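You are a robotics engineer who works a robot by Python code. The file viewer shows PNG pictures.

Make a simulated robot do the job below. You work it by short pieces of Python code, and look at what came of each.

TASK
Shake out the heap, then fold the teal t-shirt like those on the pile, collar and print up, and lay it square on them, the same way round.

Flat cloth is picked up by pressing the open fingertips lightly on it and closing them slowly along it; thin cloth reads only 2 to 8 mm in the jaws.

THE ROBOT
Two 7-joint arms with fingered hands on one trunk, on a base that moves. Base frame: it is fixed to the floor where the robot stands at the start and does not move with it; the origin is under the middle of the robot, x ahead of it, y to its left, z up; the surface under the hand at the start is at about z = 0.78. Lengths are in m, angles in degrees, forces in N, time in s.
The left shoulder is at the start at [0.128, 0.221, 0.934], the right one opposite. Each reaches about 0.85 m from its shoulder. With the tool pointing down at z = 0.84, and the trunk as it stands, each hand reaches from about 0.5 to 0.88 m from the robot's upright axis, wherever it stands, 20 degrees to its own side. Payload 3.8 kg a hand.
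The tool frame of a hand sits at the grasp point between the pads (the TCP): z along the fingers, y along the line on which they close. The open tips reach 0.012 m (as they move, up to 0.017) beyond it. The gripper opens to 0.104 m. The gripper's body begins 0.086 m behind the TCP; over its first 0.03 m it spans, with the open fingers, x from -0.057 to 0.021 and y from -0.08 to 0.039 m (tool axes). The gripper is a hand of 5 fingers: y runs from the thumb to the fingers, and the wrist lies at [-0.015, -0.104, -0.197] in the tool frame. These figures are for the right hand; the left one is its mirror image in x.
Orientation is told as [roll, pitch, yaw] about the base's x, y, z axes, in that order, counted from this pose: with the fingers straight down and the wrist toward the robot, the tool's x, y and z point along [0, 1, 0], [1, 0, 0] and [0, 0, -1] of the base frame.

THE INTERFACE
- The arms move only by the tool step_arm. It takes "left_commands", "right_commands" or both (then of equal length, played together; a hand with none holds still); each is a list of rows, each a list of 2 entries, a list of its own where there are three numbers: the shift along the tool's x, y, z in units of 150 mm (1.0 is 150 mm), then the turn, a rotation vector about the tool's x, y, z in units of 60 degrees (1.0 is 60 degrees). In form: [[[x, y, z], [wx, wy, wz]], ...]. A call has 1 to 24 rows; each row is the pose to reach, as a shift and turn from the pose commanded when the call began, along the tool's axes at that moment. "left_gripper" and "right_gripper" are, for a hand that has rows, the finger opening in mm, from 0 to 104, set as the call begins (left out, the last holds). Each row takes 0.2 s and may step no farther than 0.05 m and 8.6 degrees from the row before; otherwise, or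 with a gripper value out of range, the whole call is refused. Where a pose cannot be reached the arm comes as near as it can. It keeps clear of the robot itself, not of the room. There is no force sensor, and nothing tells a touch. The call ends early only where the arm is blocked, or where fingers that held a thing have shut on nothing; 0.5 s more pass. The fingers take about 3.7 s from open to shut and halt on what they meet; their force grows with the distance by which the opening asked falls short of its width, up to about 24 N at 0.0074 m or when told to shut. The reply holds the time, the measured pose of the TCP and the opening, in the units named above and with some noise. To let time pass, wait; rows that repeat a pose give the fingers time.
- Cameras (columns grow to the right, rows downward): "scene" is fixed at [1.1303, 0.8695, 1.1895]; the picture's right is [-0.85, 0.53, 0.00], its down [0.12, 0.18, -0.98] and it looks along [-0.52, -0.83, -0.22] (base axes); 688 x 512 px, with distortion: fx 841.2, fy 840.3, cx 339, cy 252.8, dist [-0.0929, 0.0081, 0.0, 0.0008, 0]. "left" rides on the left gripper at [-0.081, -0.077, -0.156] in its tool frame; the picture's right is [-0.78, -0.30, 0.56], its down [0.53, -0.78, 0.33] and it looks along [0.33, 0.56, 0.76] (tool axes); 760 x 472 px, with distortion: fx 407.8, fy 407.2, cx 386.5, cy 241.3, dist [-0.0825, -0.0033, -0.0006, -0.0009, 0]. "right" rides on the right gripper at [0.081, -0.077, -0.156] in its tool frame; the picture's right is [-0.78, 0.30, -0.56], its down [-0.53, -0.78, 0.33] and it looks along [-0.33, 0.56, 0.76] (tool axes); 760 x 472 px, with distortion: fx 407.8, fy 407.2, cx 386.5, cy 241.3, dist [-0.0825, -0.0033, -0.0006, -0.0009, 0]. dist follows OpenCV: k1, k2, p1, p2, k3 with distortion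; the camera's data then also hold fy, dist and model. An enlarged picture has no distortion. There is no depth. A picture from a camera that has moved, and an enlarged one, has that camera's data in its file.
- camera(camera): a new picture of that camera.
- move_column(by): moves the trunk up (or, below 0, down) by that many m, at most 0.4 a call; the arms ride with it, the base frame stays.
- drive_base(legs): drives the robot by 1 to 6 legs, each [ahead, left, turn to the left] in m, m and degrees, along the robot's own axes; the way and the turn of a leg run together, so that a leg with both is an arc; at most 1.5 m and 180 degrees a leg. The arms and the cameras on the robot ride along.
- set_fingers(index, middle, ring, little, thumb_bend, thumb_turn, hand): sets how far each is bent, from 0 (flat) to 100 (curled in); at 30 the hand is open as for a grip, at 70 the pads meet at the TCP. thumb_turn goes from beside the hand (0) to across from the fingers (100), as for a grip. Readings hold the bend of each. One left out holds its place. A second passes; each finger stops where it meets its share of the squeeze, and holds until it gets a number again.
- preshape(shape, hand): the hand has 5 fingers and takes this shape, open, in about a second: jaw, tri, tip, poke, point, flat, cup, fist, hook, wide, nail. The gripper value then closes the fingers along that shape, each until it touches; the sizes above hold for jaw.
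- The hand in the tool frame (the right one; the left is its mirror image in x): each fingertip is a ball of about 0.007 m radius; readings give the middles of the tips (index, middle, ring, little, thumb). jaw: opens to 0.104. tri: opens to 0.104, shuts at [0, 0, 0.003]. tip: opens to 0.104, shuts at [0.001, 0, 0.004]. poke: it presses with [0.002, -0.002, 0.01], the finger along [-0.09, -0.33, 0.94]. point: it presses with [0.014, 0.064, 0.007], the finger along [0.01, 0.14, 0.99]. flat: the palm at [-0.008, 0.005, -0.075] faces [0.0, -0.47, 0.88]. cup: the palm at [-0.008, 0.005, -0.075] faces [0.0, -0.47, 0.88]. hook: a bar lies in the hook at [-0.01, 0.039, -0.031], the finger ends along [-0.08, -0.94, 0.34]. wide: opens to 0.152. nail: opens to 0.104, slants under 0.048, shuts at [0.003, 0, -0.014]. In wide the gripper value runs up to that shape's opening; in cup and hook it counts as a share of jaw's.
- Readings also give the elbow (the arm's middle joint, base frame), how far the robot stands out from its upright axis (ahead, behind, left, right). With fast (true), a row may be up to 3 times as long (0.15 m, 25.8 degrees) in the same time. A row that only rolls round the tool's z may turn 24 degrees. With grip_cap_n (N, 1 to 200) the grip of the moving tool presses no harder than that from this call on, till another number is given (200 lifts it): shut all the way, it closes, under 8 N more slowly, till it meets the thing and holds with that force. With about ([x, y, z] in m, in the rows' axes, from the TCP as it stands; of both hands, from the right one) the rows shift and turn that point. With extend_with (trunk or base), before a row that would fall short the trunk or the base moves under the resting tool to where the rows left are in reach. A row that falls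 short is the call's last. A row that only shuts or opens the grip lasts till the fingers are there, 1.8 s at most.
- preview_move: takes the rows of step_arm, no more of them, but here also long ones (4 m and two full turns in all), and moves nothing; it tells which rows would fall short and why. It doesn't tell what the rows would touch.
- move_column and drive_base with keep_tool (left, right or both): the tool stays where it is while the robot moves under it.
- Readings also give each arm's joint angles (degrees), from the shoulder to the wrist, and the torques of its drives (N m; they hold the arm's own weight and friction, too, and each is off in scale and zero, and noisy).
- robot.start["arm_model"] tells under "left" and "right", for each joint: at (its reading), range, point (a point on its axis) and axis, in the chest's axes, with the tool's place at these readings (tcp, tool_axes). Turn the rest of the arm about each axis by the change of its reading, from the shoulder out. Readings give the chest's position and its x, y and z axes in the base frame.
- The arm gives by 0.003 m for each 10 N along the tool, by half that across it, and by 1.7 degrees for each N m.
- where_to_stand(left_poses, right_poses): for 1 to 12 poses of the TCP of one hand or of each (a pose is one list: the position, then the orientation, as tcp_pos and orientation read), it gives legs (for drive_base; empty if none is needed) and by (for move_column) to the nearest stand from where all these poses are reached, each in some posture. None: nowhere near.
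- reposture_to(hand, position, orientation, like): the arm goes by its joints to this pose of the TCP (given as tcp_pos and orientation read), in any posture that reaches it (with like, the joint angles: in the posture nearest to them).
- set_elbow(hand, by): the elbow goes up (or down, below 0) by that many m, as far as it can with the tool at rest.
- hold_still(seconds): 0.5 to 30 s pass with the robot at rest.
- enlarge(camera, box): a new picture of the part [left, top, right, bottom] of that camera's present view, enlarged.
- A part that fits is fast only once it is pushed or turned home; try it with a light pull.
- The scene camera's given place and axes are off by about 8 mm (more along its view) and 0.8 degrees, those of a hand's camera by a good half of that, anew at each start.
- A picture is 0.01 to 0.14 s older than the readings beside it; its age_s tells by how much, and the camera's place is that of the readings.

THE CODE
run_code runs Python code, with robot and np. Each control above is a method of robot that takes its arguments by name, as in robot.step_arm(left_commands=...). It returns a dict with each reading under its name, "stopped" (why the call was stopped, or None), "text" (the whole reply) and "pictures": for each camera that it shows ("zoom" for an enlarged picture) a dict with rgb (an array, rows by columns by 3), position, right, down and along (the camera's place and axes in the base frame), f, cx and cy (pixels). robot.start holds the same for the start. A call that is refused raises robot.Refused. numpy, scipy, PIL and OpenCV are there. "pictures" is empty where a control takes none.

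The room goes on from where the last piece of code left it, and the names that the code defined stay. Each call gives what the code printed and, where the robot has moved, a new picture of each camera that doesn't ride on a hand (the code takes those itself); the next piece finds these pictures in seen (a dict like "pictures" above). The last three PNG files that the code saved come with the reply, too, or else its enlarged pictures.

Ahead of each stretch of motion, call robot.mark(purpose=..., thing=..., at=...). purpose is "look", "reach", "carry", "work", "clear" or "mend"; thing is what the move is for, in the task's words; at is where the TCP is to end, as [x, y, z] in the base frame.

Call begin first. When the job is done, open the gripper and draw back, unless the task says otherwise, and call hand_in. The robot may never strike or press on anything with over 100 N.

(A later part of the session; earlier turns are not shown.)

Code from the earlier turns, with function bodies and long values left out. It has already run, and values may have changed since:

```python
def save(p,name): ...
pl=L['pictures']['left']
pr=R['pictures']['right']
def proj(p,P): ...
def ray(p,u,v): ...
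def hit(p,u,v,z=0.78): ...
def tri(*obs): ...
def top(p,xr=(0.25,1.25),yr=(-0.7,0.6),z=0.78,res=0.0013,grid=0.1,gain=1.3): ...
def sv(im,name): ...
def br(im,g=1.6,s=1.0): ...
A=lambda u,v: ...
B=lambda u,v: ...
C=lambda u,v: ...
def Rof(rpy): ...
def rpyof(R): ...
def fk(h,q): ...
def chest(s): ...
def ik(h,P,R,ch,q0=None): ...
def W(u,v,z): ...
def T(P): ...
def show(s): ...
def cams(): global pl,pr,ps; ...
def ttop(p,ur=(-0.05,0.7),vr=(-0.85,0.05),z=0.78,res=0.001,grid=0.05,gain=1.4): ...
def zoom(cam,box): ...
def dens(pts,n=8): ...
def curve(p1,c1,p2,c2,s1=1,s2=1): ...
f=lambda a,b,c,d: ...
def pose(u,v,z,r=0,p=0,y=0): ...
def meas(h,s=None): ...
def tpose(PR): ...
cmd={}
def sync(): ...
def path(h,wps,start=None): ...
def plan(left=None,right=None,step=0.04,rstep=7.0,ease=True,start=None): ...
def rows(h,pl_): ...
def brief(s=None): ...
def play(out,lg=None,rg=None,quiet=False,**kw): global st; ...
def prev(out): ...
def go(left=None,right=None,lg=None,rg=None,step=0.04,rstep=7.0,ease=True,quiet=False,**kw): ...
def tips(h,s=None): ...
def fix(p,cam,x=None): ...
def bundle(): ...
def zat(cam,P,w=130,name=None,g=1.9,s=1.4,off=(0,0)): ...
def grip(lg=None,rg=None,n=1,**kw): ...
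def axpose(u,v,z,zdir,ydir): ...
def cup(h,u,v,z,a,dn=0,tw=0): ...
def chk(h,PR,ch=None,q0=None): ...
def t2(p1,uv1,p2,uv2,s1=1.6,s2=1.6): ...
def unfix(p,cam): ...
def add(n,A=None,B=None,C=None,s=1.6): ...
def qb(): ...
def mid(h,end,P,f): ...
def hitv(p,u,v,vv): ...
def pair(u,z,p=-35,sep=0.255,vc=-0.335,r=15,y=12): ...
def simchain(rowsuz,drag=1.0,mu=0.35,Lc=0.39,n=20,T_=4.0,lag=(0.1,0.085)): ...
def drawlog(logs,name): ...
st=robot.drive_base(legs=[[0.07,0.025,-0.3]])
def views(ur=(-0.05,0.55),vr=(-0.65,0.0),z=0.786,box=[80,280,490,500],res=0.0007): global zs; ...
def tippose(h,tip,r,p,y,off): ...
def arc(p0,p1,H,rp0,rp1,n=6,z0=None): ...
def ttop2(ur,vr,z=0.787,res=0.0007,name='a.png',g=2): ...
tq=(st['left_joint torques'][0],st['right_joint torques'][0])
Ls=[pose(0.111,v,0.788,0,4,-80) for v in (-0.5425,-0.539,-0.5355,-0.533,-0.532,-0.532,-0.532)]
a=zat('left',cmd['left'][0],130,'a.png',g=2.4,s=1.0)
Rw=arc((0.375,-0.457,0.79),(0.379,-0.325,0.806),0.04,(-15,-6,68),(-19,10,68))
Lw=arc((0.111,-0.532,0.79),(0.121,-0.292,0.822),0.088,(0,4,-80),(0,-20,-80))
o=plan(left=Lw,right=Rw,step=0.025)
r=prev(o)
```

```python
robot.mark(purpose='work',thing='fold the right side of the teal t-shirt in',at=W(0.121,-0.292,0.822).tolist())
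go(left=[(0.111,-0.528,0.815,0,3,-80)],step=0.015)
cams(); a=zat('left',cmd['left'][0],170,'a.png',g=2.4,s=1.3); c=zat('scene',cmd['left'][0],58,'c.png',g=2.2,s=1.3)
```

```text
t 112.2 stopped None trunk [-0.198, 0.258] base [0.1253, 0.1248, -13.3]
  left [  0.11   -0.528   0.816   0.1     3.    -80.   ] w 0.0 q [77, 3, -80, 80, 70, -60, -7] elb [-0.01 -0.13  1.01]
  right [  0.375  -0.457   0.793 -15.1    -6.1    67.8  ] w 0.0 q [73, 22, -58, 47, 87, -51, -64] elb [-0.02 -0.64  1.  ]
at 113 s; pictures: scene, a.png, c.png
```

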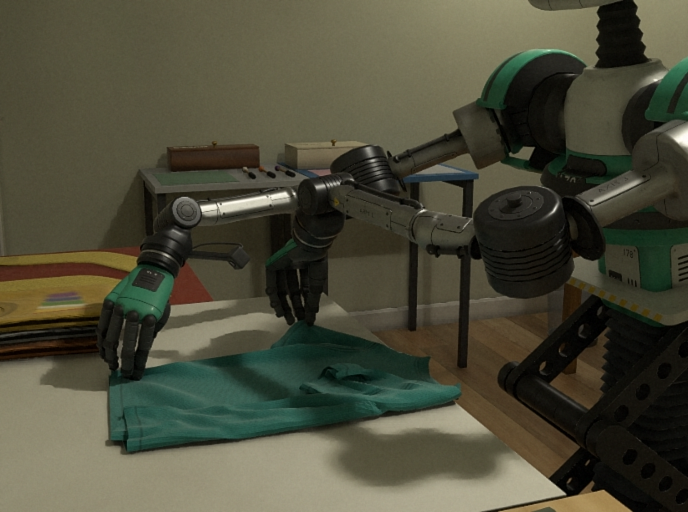

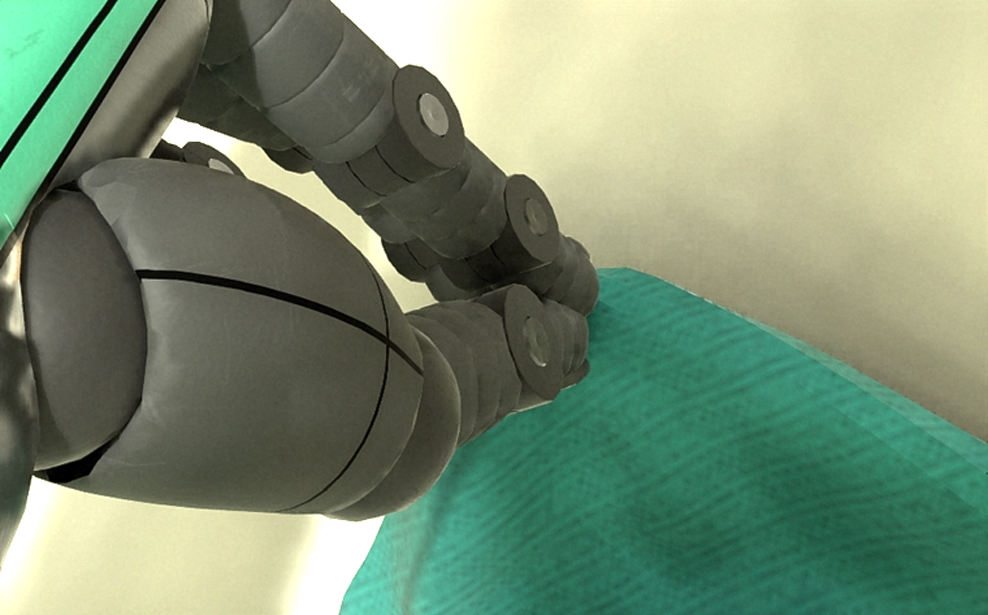

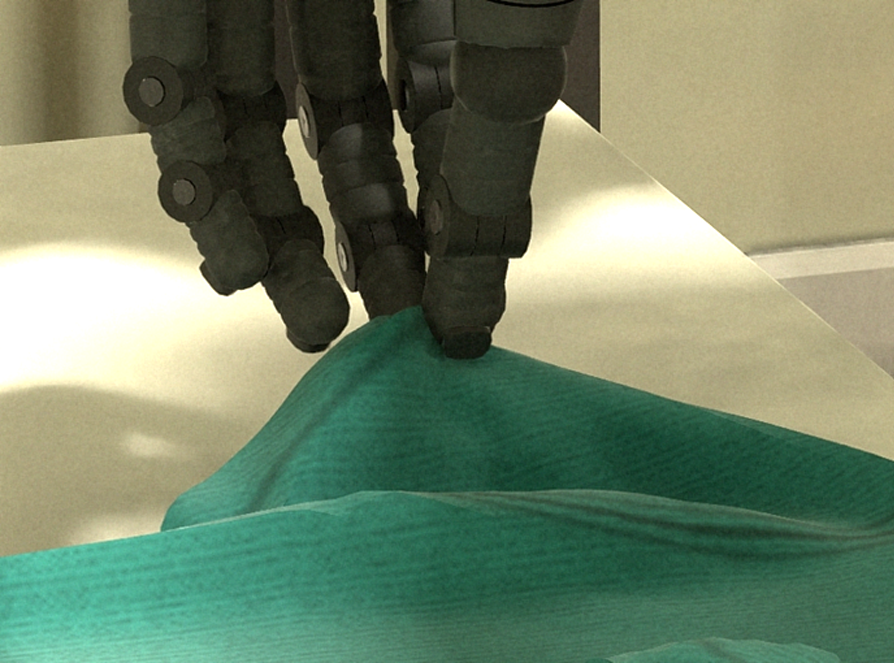

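```python
Rw=arc((0.375,-0.457,0.79),(0.377,-0.352,0.806),0.034,(-15,-6,68),(-18,10,68))
Lw=arc((0.111,-0.532,0.79),(0.118,-0.295,0.824),0.088,(0,4,-80),(0,-20,-80))
o=plan(left=Lw,right=Rw,step=0.024); r=prev(o)
if 'every row' in r['text']:
    play(o)
    cams(); ttop2((-0.05,0.47),(-0.55,-0.15))
    zs=fix(zoom('scene',[80,270,490,490]),'scene'); sv(br(zs['rgb'],1.8,1.6),'c.png'); save(pl,'l.png')
```

```text
every row is in reach
left fingertips at the last pose, as now bent (base frame): [[0.573, 0.054, 0.822], [0.587, 0.051, 0.821], [0.608, 0.053, 0.825], [0.623, 0.054, 0.837], [0.579, 0.06, 0.819]]
right fingertips at the last pose, as now bent (base frame): [[0.814, -0.058, 0.8], [0.826, -0.065, 0.804], [0.84, -0.075, 0.815], [0.852, -0.078, 0.831], [0.813, -0.07, 0.805]]
t 118.4 stopped None trunk [-0.198, 0.258] base [0.1253, 0.1248, -13.3]
  left [  0.118  -0.294   0.824   0.3   -19.9   -80.2  ] w 0.0 q [54, 52, -60, 109, 100, -45, -47] elb [-0.13  0.1   0.98]
  right [  0.376  -0.352   0.806 -17.8     9.9    67.8  ] w 0.0 q [85, -1, -70, 28, 74, -55, -51] elb [ 0.   -0.52  1.05]
at 119 s; pictures: scene, a.png, c.png, l.png
```

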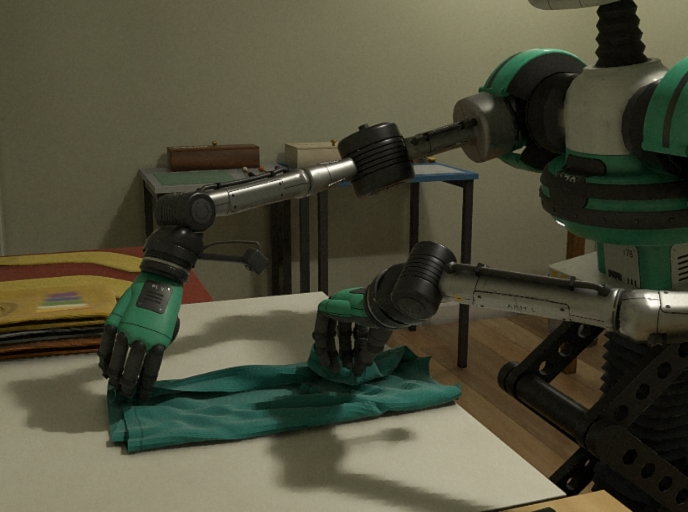

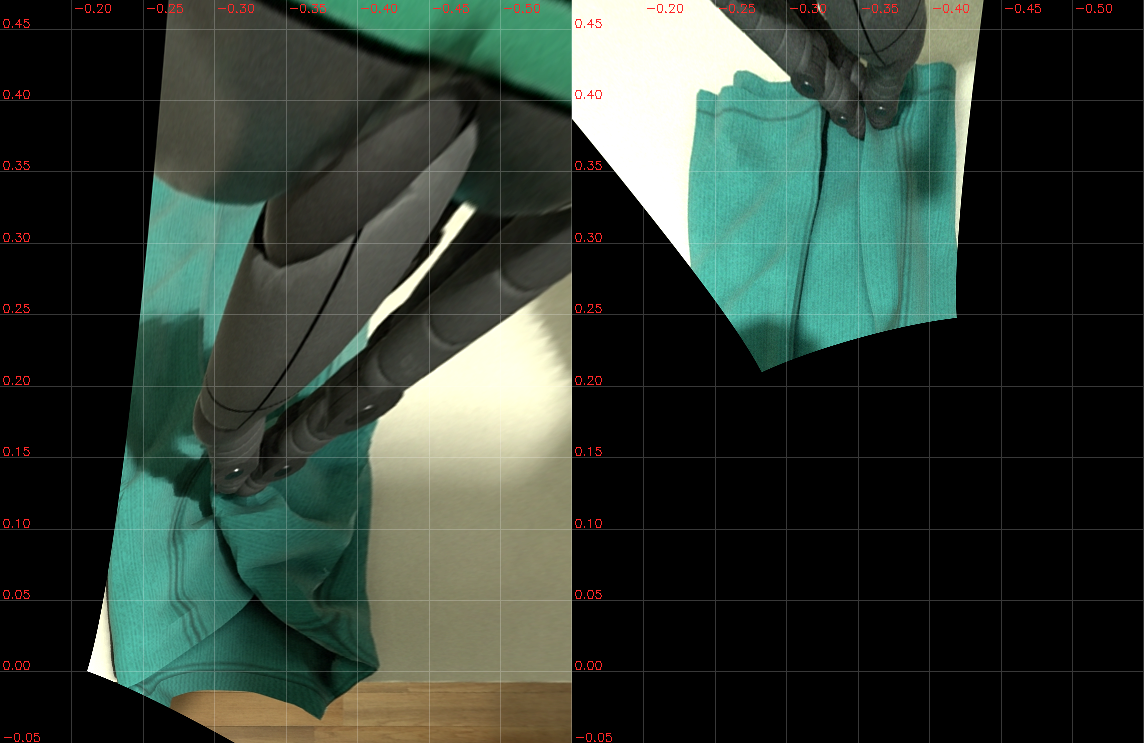

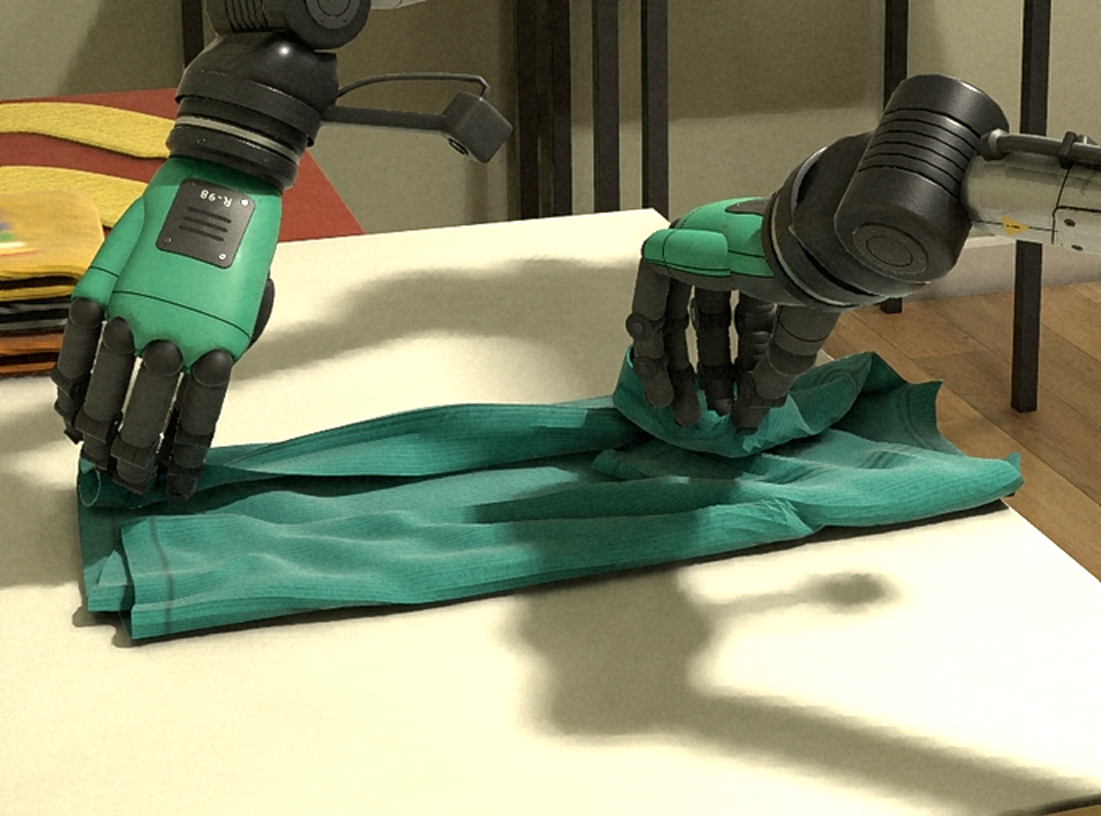

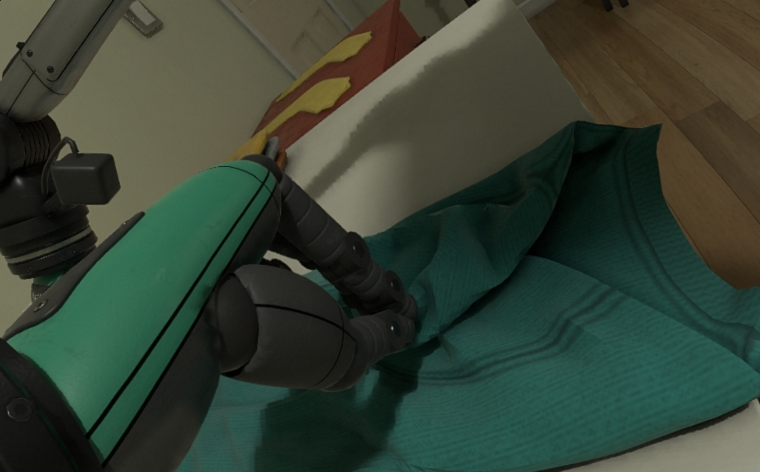

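```python
go(left=[(0.118,-0.286,0.814,0,-20,-80)],right=[(0.377,-0.349,0.803,-18,10,68)],step=0.008,quiet=True)
robot.mark(purpose='clear',thing='right side of the teal t-shirt',at=W(0.35,-0.35,0.87).tolist())
grip(lg=36,rg=36,quiet=True)
Lw=[(0.118,-0.268,0.826,0,-20,-80),(0.118,-0.235,0.875,0,-14,-72),(0.115,-0.21,0.93,0,-4,-55),(0.11,-0.205,0.96,0,6,-38)]
Rw=[(0.375,-0.331,0.815,-18,10,68),(0.34,-0.35,0.87,-14,8,62),(0.22,-0.41,0.94,-6,6,50),(0.11,-0.445,0.96,0,6,38)]
o=plan(left=Lw,right=Rw,step=0.04); print(len(o['left'])); r=prev(o)
if 'every row' in r['text']:
    robot.mark(purpose='reach',thing='shoulders of the teal t-shirt',at=W(0.01,-0.395,0.79).tolist())
    play(o)
    cams(); ttop2((-0.05,0.47),(-0.52,-0.14),z=0.79)
    zs=fix(zoom('scene',[80,280,490,500]),'scene'); sv(br(zs['rgb'],1.8,1.6),'c.png')
```

```text
10
every row is in reach
left fingertips at the last pose, as now bent (base frame): [[0.604, 0.121, 0.954], [0.617, 0.132, 0.954], [0.63, 0.141, 0.958], [0.645, 0.149, 0.97], [0.577, 0.164, 0.96]]
right fingertips at the last pose, as now bent (base frame): [[0.557, -0.073, 0.954], [0.564, -0.089, 0.954], [0.571, -0.103, 0.958], [0.581, -0.116, 0.97], [0.513, -0.1, 0.96]]
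t 126.4 stopped None trunk [-0.198, 0.258] base [0.1253, 0.1248, -13.3]
  left [  0.11   -0.205   0.96    0.2     5.9   -38.1  ] w 0.037 q [79, 59, -58, 125, 76, -79, 24] elb [-0.12  0.12  1.07]
  right [ 0.109 -0.444  0.96  -0.2    5.8   38.   ] w 0.035 q [88, 58, -68, 125, 77, -76, 28] elb [-0.1  -0.79  1.09]
at 126 s; pictures: scene, a.png, c.png
```

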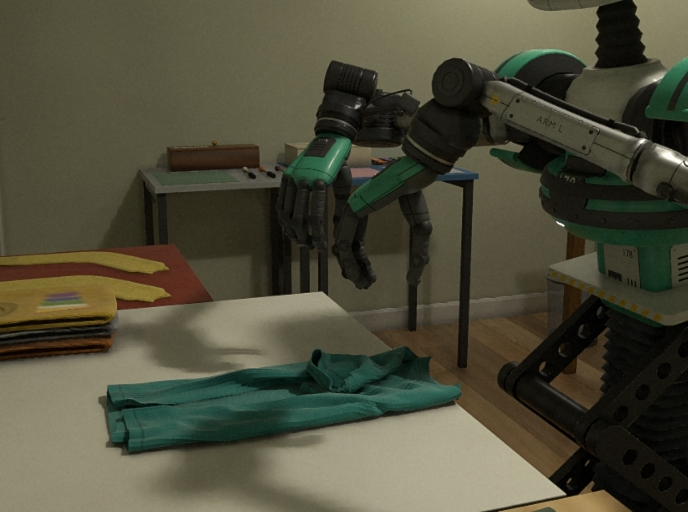

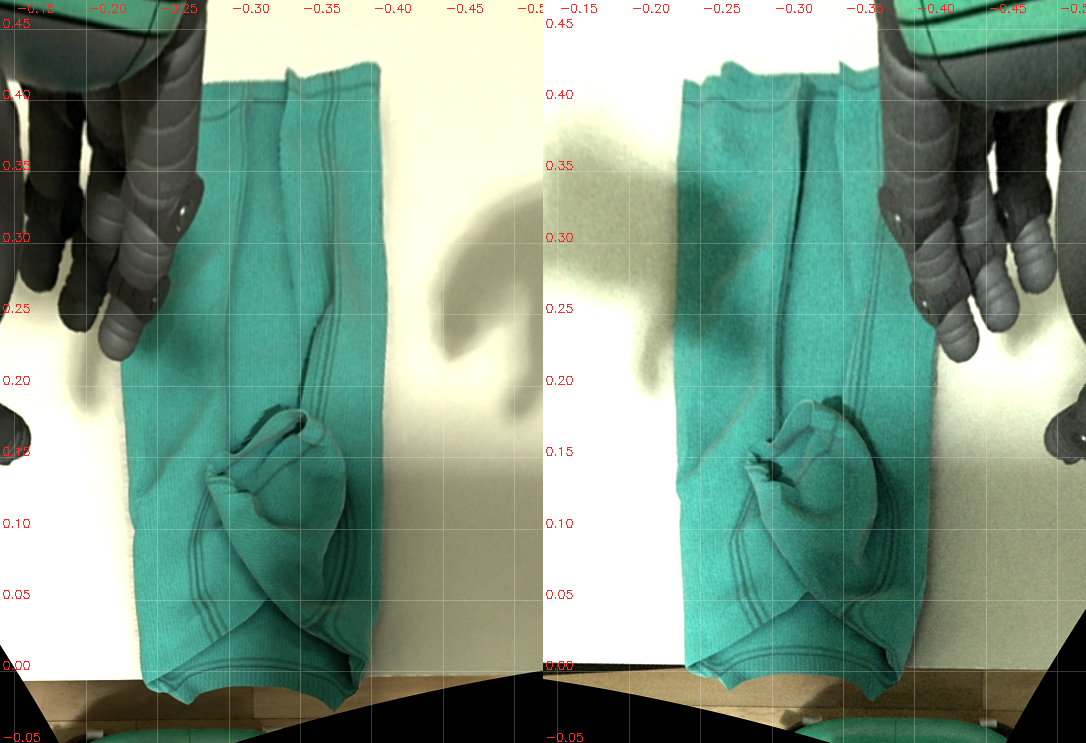

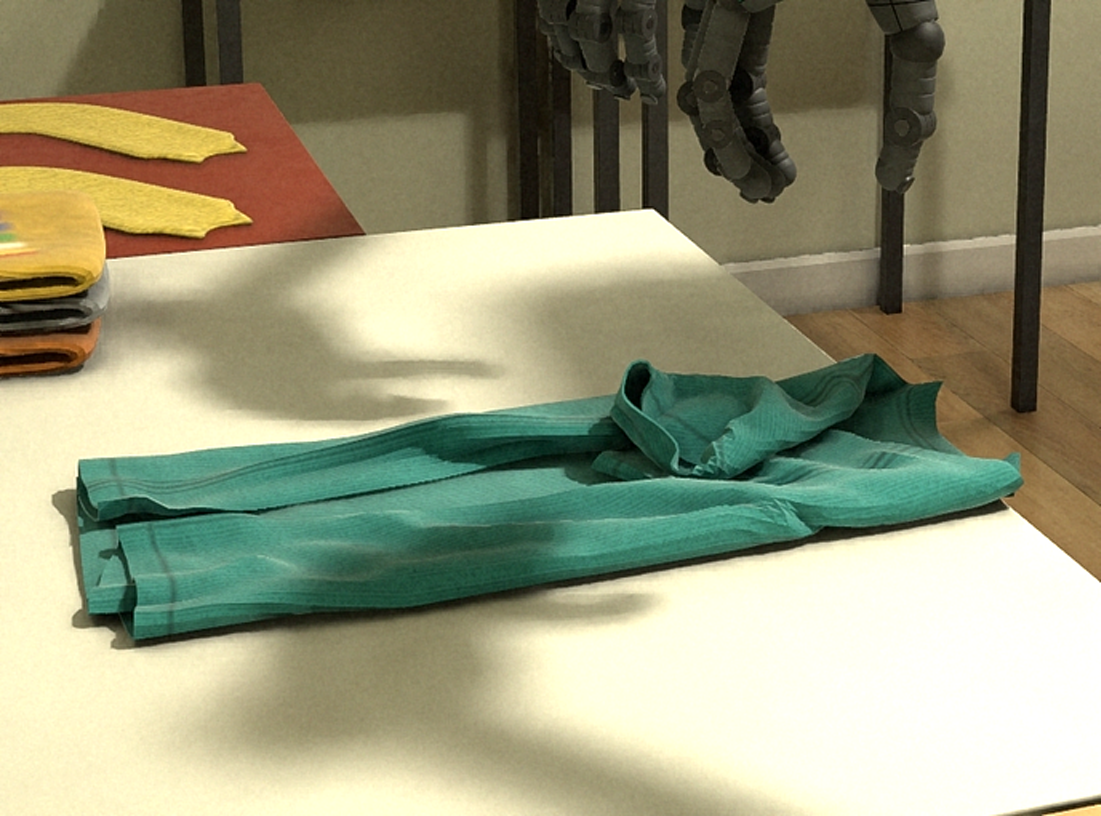

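```python
a=zat('left',W(0.11,-0.34,0.80),110,'a.png',g=2.2,s=1.5); b=zat('right',W(0.11,-0.34,0.80),110,'b.png',g=2.2,s=1.5); c=zat('scene',W(0.10,-0.34,0.805),66,'c.png',g=2.2,s=1.6)
```

```text
at 126 s; pictures: a.png, b.png, c.png
```

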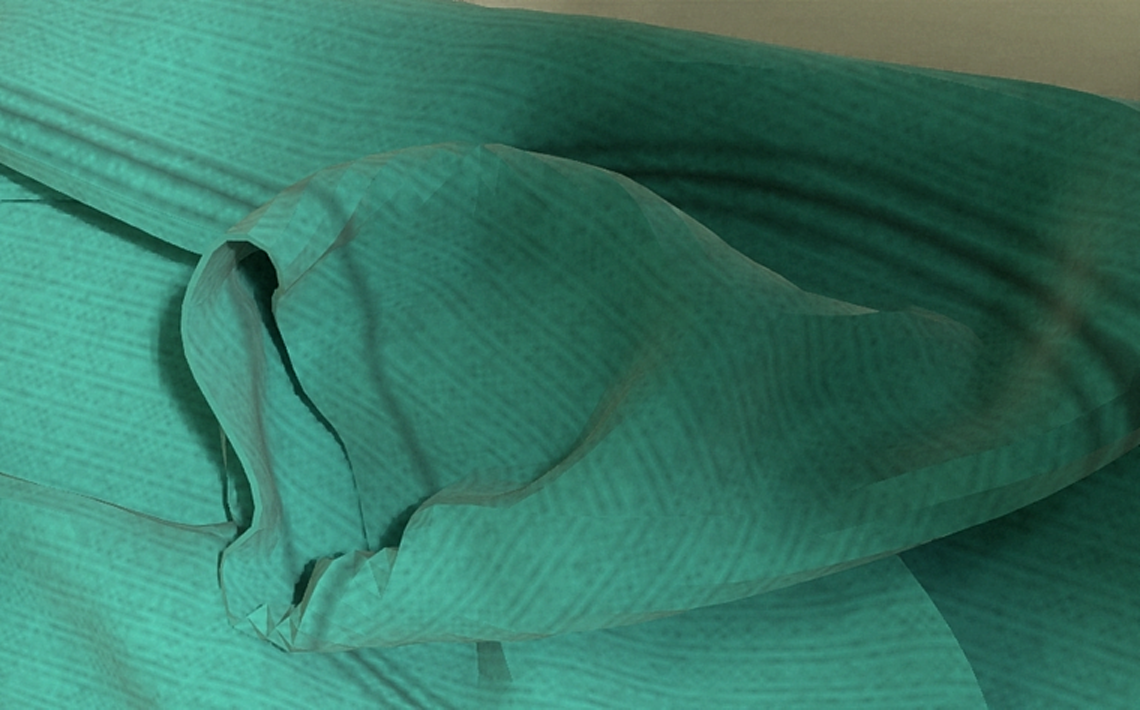

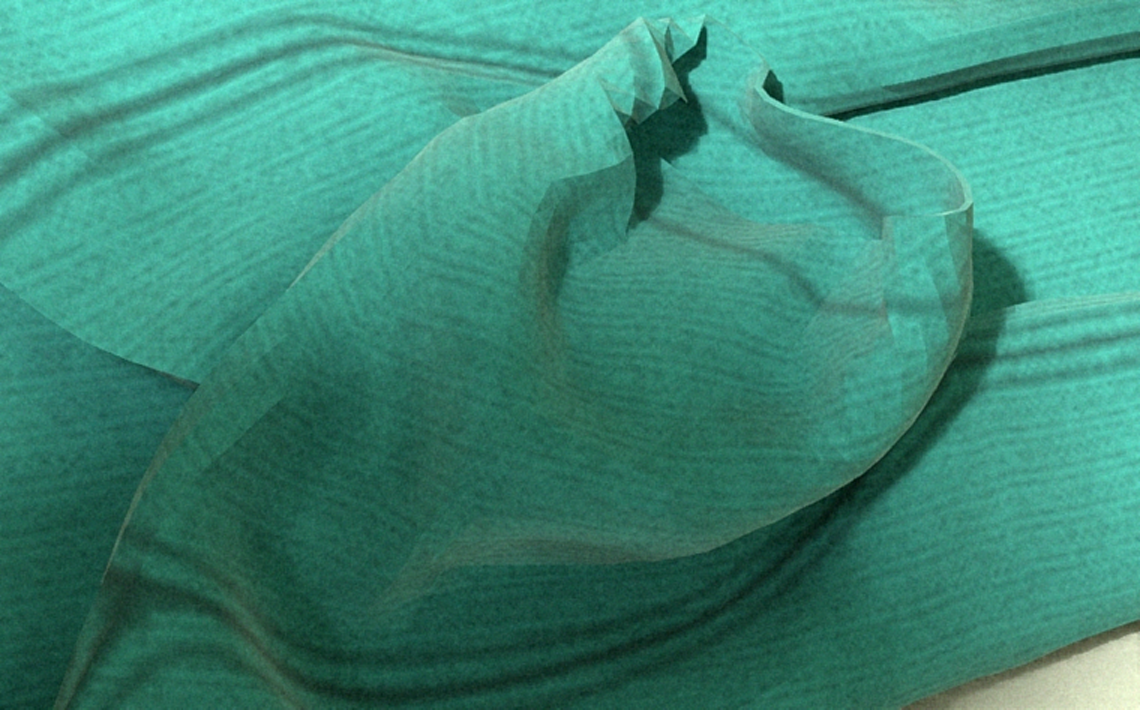

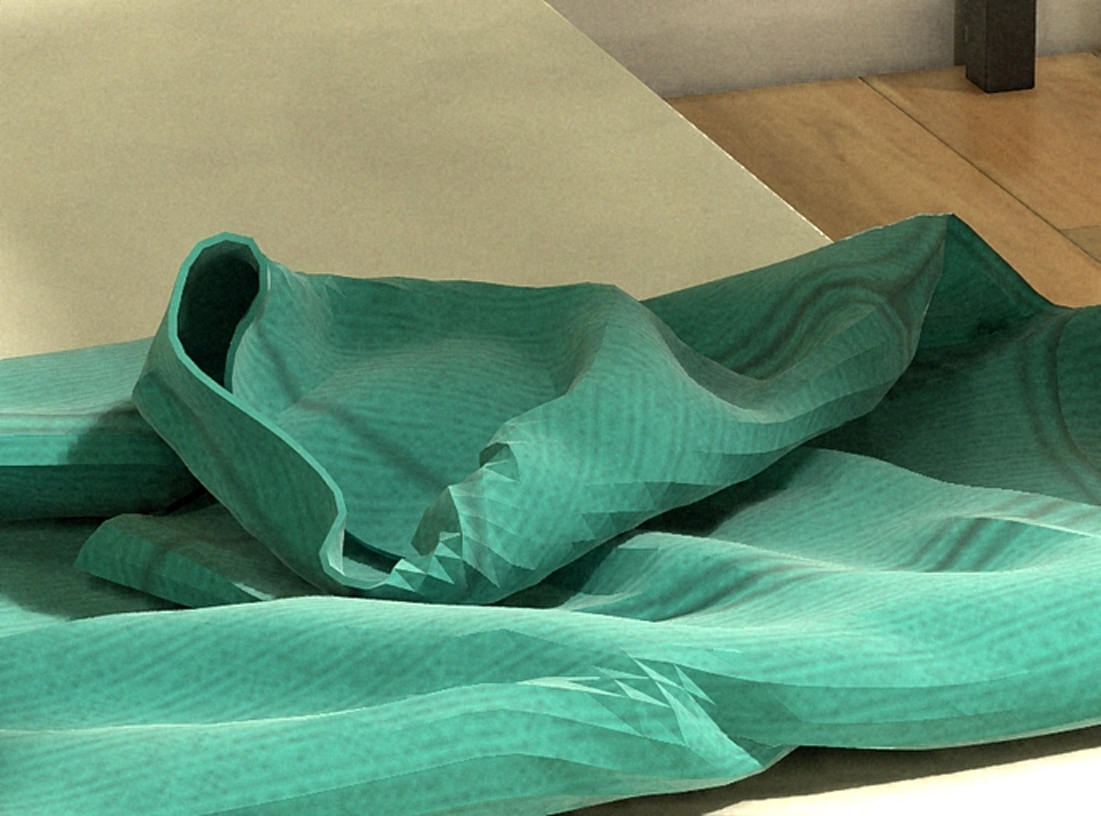

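```python
def t3(A,B,C,s=(1.5,1.5,1.6)):
    ob=[(p,uv[0]/k,uv[1]/k) for p,uv,k in zip((a,b,c),(A,B,C),s) if uv]
    X,e=tri(*ob); return T(X),e
print('cuff top',t3((232,242),(965,208),(222,235)))
print('cuff kink',t3((222,565),(765,68),(322,560)))
print('inner corner',t3((277,293),(887,217),(265,280)))
print('tip',t3((288,650),(642,18),(430,600)))
curve(b,[(968,195),(940,155),(880,130),(820,118),(765,100)],c,[(180,280),(172,335),(215,390),(280,435),(335,490),(338,530)],1.5,1.6)
print('right shoulder peak',t3(None,(55,710),(935,215)))
```

```text
cuff top (array([ 0.1575, -0.3396,  0.8393]), array([0.0051, 0.0052, 0.0016]))
cuff kink (array([ 0.1539, -0.2958,  0.8004]), array([0.0058, 0.0046, 0.0021]))
inner corner (array([ 0.15  , -0.3359,  0.8315]), array([0.0052, 0.0037, 0.0022]))
tip (array([ 0.1385, -0.2839,  0.7971]), array([0.0056, 0.003 , 0.0028]))
(968, 195) [180. 280.] [ 0.1649 -0.3387  0.8349] 0.0011
(940, 155) [172. 335.] [ 0.1676 -0.3297  0.8287] 0.0002
(880, 130) [223. 396.] [ 0.1625 -0.3208  0.8214] 0.0002
(820, 118) [272. 429.] [ 0.1559 -0.3152  0.8169] 0.0002
(765, 100) [321. 476.] [ 0.1504 -0.3081  0.8112] 0.0
right shoulder peak (array([ 0.0231, -0.3692,  0.8203]), array([0.0012, 0.0012]))
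at 126 s; pictures: none, as the robot has not moved
```

```python
Rw=[(0.145,-0.36,0.89,0,5,26),(0.158,-0.338,0.85,0,5,22),(0.158,-0.337,0.824,0,5,22)]
Lw=[(0.10,-0.15,0.95,0,6,-38),(0.09,-0.125,0.94,0,6,-38),(0.09,-0.12,0.935,0,6,-38)]
o=plan(left=Lw,right=Rw,step=0.032); r=prev(o)
if 'every row' in r['text']:
    robot.mark(purpose='mend',thing='curled right sleeve of the teal t-shirt',at=W(0.172,-0.295,0.808).tolist())
    play(o,quiet=True); grip(rg=0,quiet=True)
    go(right=[(0.163,-0.315,0.822,0,10,25),(0.171,-0.295,0.810,0,18,30)],step=0.014)
    cams(); a=zat('left',W(0.11,-0.32,0.80),130,'a.png',g=2.2,s=1.4); b=zat('right',W(0.11,-0.32,0.80),220,'b.png',g=2.2,s=1.4); c=zat('scene',W(0.10,-0.32,0.805),80,'c.png',g=2.2,s=1.5)
```

```text
every row is in reach
left fingertips at the last pose, as now bent (base frame): [[0.604, 0.208, 0.929], [0.618, 0.219, 0.929], [0.631, 0.229, 0.933], [0.646, 0.235, 0.945], [0.578, 0.252, 0.935]]
right fingertips at the last pose, as now bent (base frame): [[0.632, 0.014, 0.818], [0.635, -0.003, 0.818], [0.638, -0.018, 0.822], [0.644, -0.034, 0.834], [0.583, 0.001, 0.824]]
t 132.3 stopped None trunk [-0.198, 0.258] base [0.1253, 0.1248, -13.3]
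  left [  0.089  -0.12    0.935   0.2     6.    -38.2  ] w 0.037 q [71, 78, -54, 129, 84, -68, 12] elb [-0.2   0.17  1.09]
  right [ 0.171 -0.295  0.81  -0.1   18.1   29.8  ] w 0.0 q [82, 18, -83, 87, 61, -76, 39] elb [-0.01 -0.62  1.03]
at 133 s; pictures: scene, a.png, b.png, c.png
```

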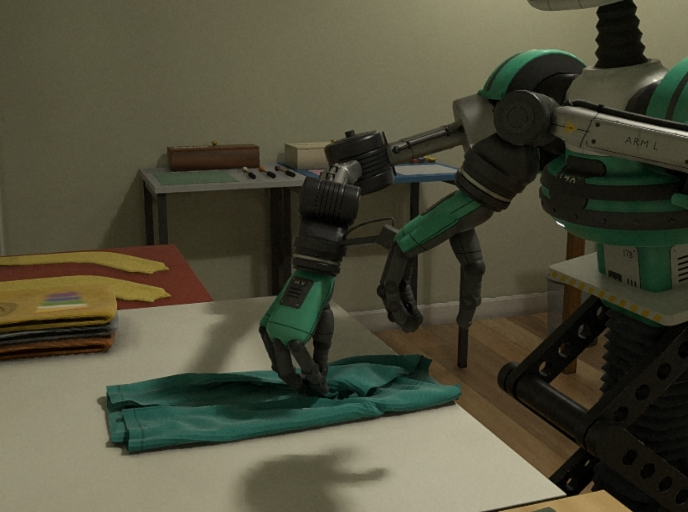

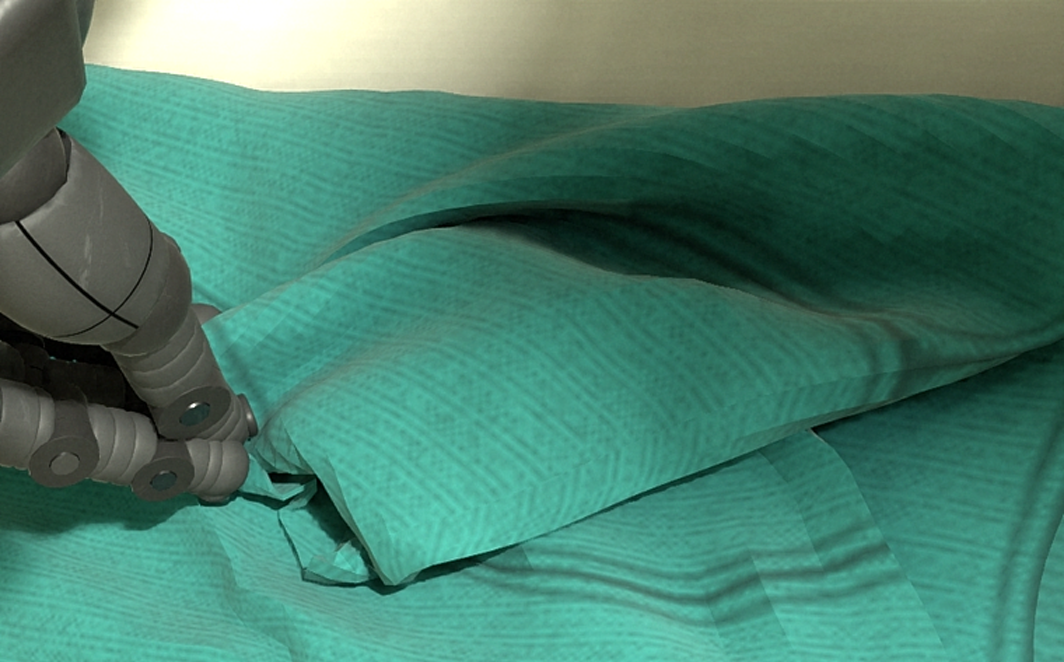

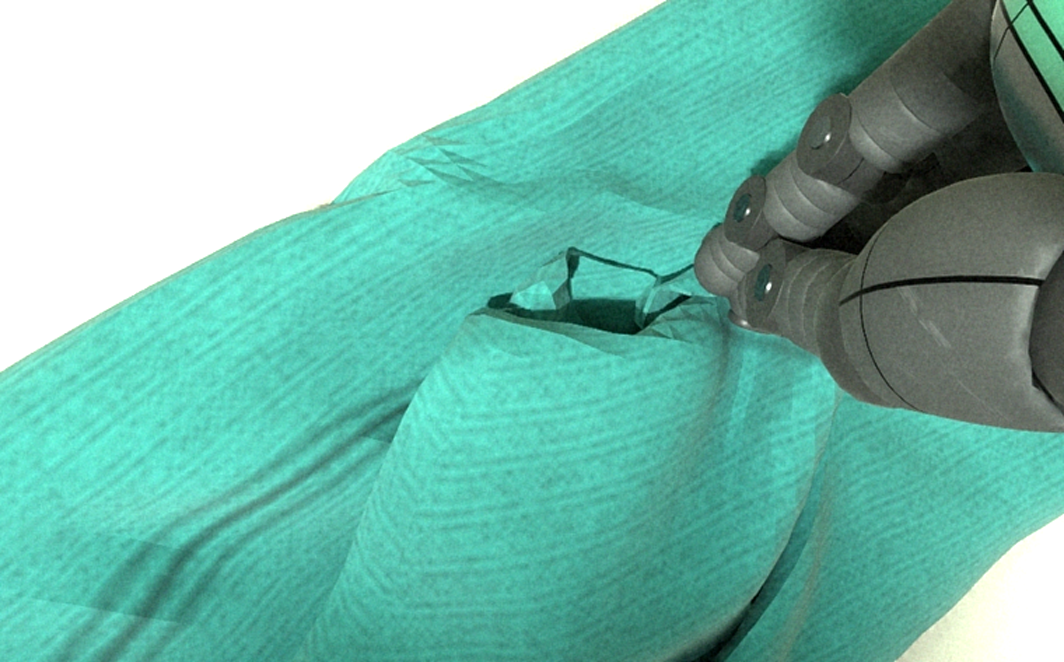

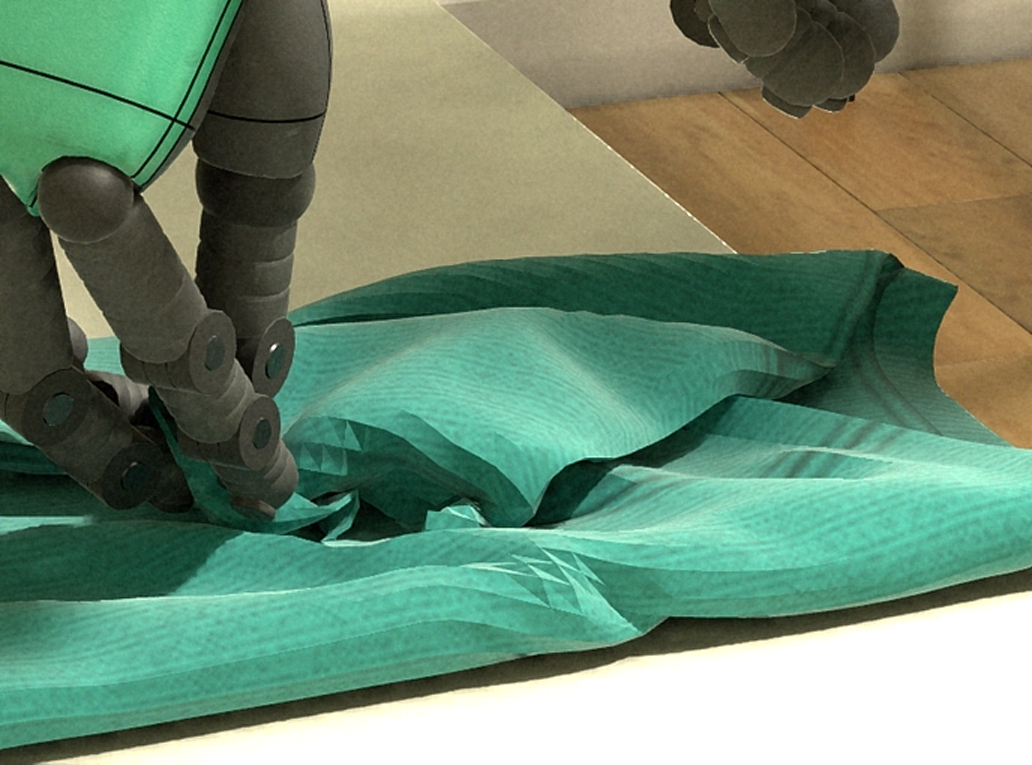

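```python
grip(rg=40,quiet=True)
Rw=[(0.182,-0.289,0.822,0,18,30),(0.17,-0.32,0.88,0,12,32),(0.10,-0.40,0.91,0,8,35),(0.06,-0.41,0.89,0,8,35)]
Lw=[(0.09,-0.12,0.935,0,6,-38),(0.09,-0.13,0.93,0,6,-38),(0.075,-0.19,0.91,0,8,-36),(0.06,-0.23,0.89,0,8,-35)]
o=plan(left=Lw,right=Rw,step=0.036); r=prev(o)
if 'every row' in r['text']:
    robot.mark(purpose='reach',thing='shoulders of the teal t-shirt',at=W(0.015,-0.39,0.79).tolist())
    play(o,lg=46,rg=46)
    cams(); ttop2((-0.05,0.47),(-0.52,-0.14),z=0.79)
    zs=fix(zoom('scene',[200,300,490,470]),'scene'); sv(br(zs['rgb'],2.0,1.6),'c.png')
    sv(np.hstack([br(pl['rgb'],2.2),br(pr['rgb'],2.2)]),'b.png')
```

```text
every row is in reach
left fingertips at the last pose, as now bent (base frame): [[0.55, 0.109, 0.883], [0.563, 0.121, 0.883], [0.576, 0.131, 0.887], [0.591, 0.138, 0.899], [0.522, 0.151, 0.891]]
right fingertips at the last pose, as now bent (base frame): [[0.519, -0.028, 0.883], [0.525, -0.044, 0.883], [0.531, -0.058, 0.886], [0.541, -0.072, 0.898], [0.469, -0.054, 0.892]]
t 135.8 stopped None trunk [-0.198, 0.258] base [0.1253, 0.1248, -13.3]
  left [  0.06  -0.23   0.89   0.     8.2  -35.2 ] w 0.046 q [71, 58, -64, 135, 63, -78, 37] elb [-0.12  0.12  1.04]
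  right [ 0.059 -0.409  0.89  -0.1    7.8   34.7  ] w 0.0453 q [82, 55, -76, 134, 62, -75, 44] elb [-0.09 -0.78  1.07]
at 136 s; pictures: scene, a.png, c.png, b.png
```

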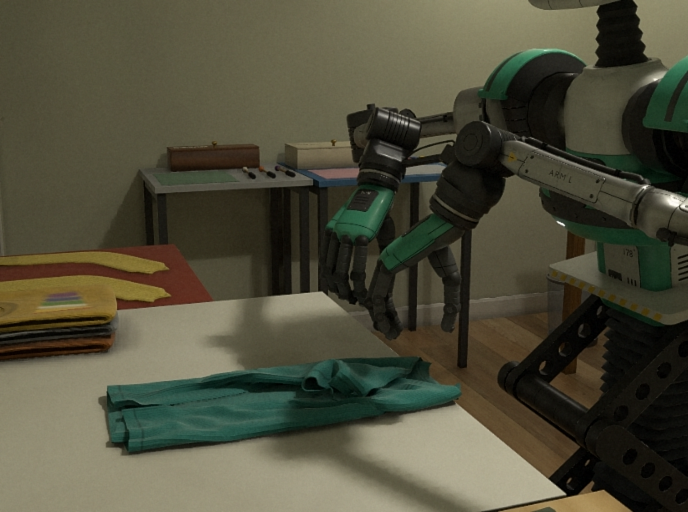

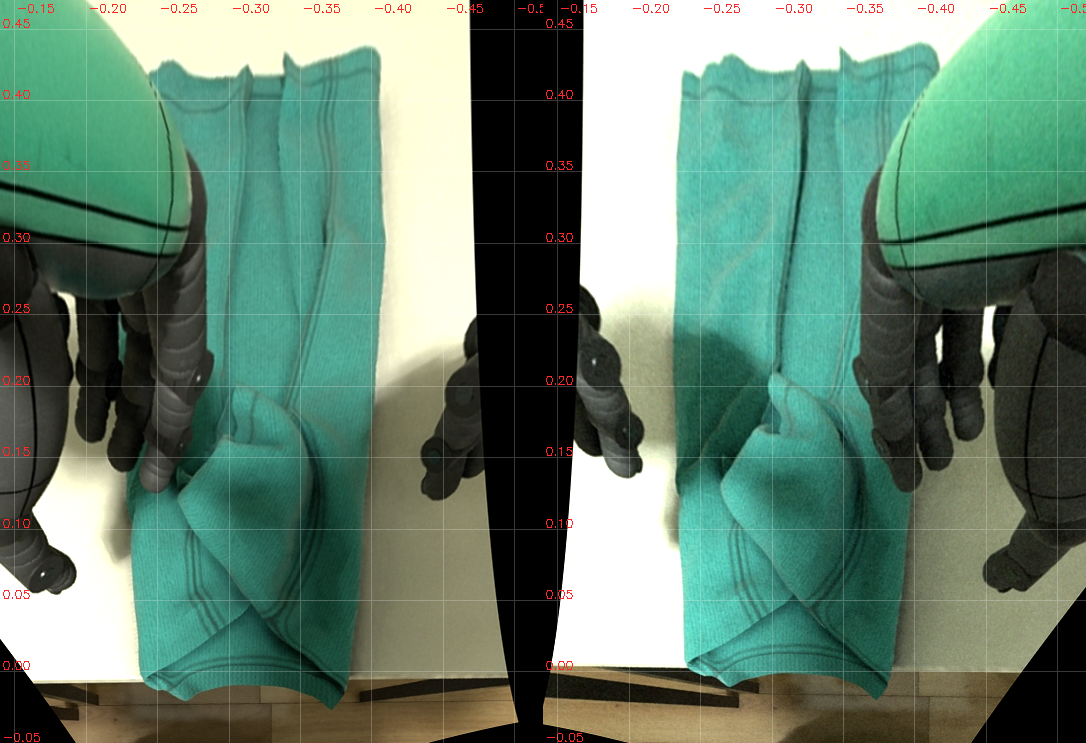

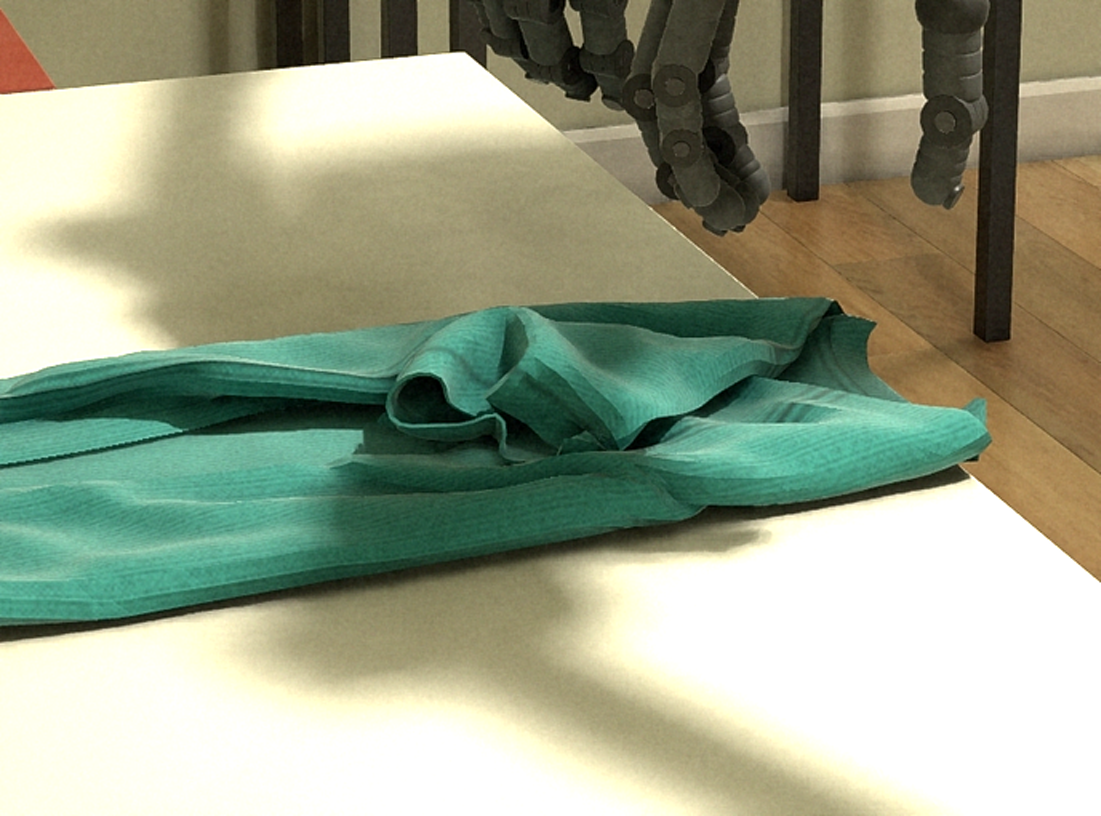

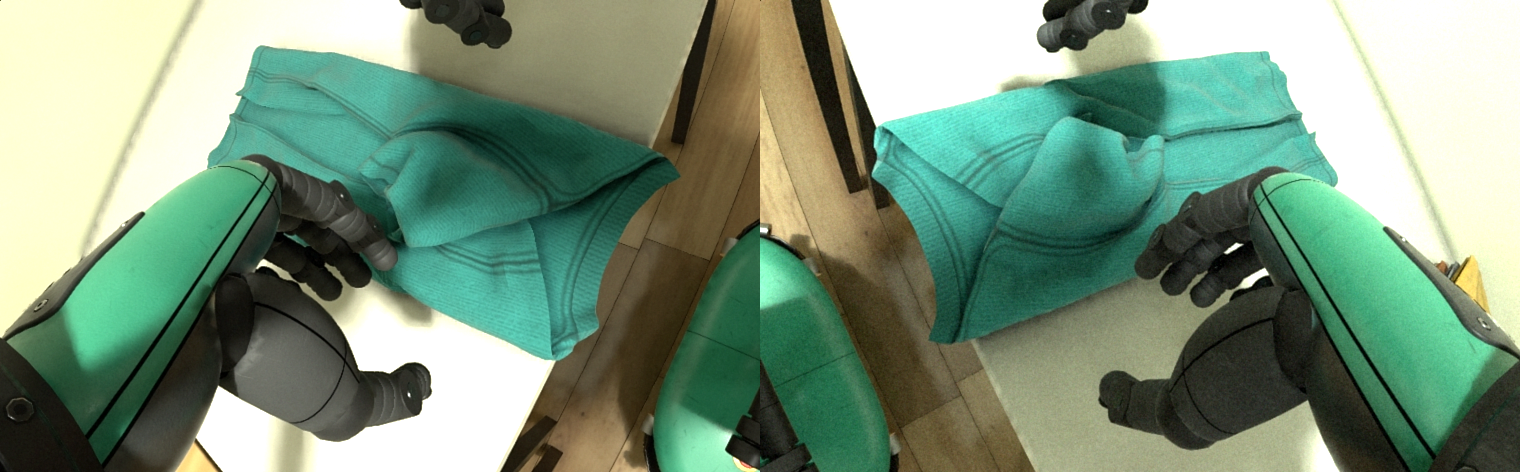

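```python
offL=[-0.006,0.031,0.004]; offR=[0.006,0.031,0.004]
l0=tippose('left',(0.06,-0.262,0.83),0,12,-35,offL); l1=tippose('left',(0.058,-0.264,0.787),0,12,-35,offL)
r0=tippose('right',(0.052,-0.350,0.84),0,14,38,offR); r1=tippose('right',(0.052,-0.350,0.815),0,14,38,offR)
r2=tippose('right',(0.052,-0.356,0.794),0,14,38,offR); r3=tippose('right',(0.048,-0.378,0.792),0,14,38,offR); r4=tippose('right',(0.045,-0.398,0.792),0,14,38,offR)
o=plan(left=[l0,l1,l1,l1,l1],right=[r0,r1,r2,r3,r4],step=0.018); r=prev(o)
if 'every row' in r['text']:
    robot.mark(purpose='mend',thing='right fold of the teal t-shirt at the shoulder',at=r4[0].tolist())
    play(o); print(st['left_joint torques'],st['right_joint torques'])
    cams(); ttop2((-0.05,0.3),(-0.5,-0.16),z=0.79,res=0.0006)
    zs=fix(zoom('scene',[260,300,500,450]),'scene'); sv(br(zs['rgb'],2.0,1.6),'c.png')
    sv(np.hstack([br(pl['rgb'],2.2),br(pr['rgb'],2.2)]),'b.png')
```

```text
every row is in reach
left fingertips at the last pose, as now bent (base frame): [[0.528, 0.099, 0.788], [0.541, 0.111, 0.788], [0.554, 0.121, 0.792], [0.569, 0.128, 0.803], [0.494, 0.148, 0.801]]
right fingertips at the last pose, as now bent (base frame): [[0.484, -0.028, 0.793], [0.491, -0.044, 0.793], [0.499, -0.058, 0.796], [0.51, -0.07, 0.808], [0.433, -0.058, 0.809]]
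t 138.6 stopped None trunk [-0.198, 0.258] base [0.1253, 0.1248, -13.3]
  left [  0.037  -0.243   0.8    -0.2    11.4   -35.3  ] w 0.0458 q [62, 55, -72, 132, 49, -73, 39] elb [-0.13  0.11  1.01]
  right [ 0.025 -0.42   0.803 -0.1   13.9   38.   ] w 0.0455 q [74, 55, -84, 133, 54, -71, 42] elb [-0.11 -0.78  1.04]
[8.05, 3.88, 4.83, 1.1, -0.29, 0.14, -0.03] [9.83, 1.36, 6.26, 1.85, -0.26, 0.27, -0.04]
at 139 s; pictures: scene, a.png, c.png, b.png
```

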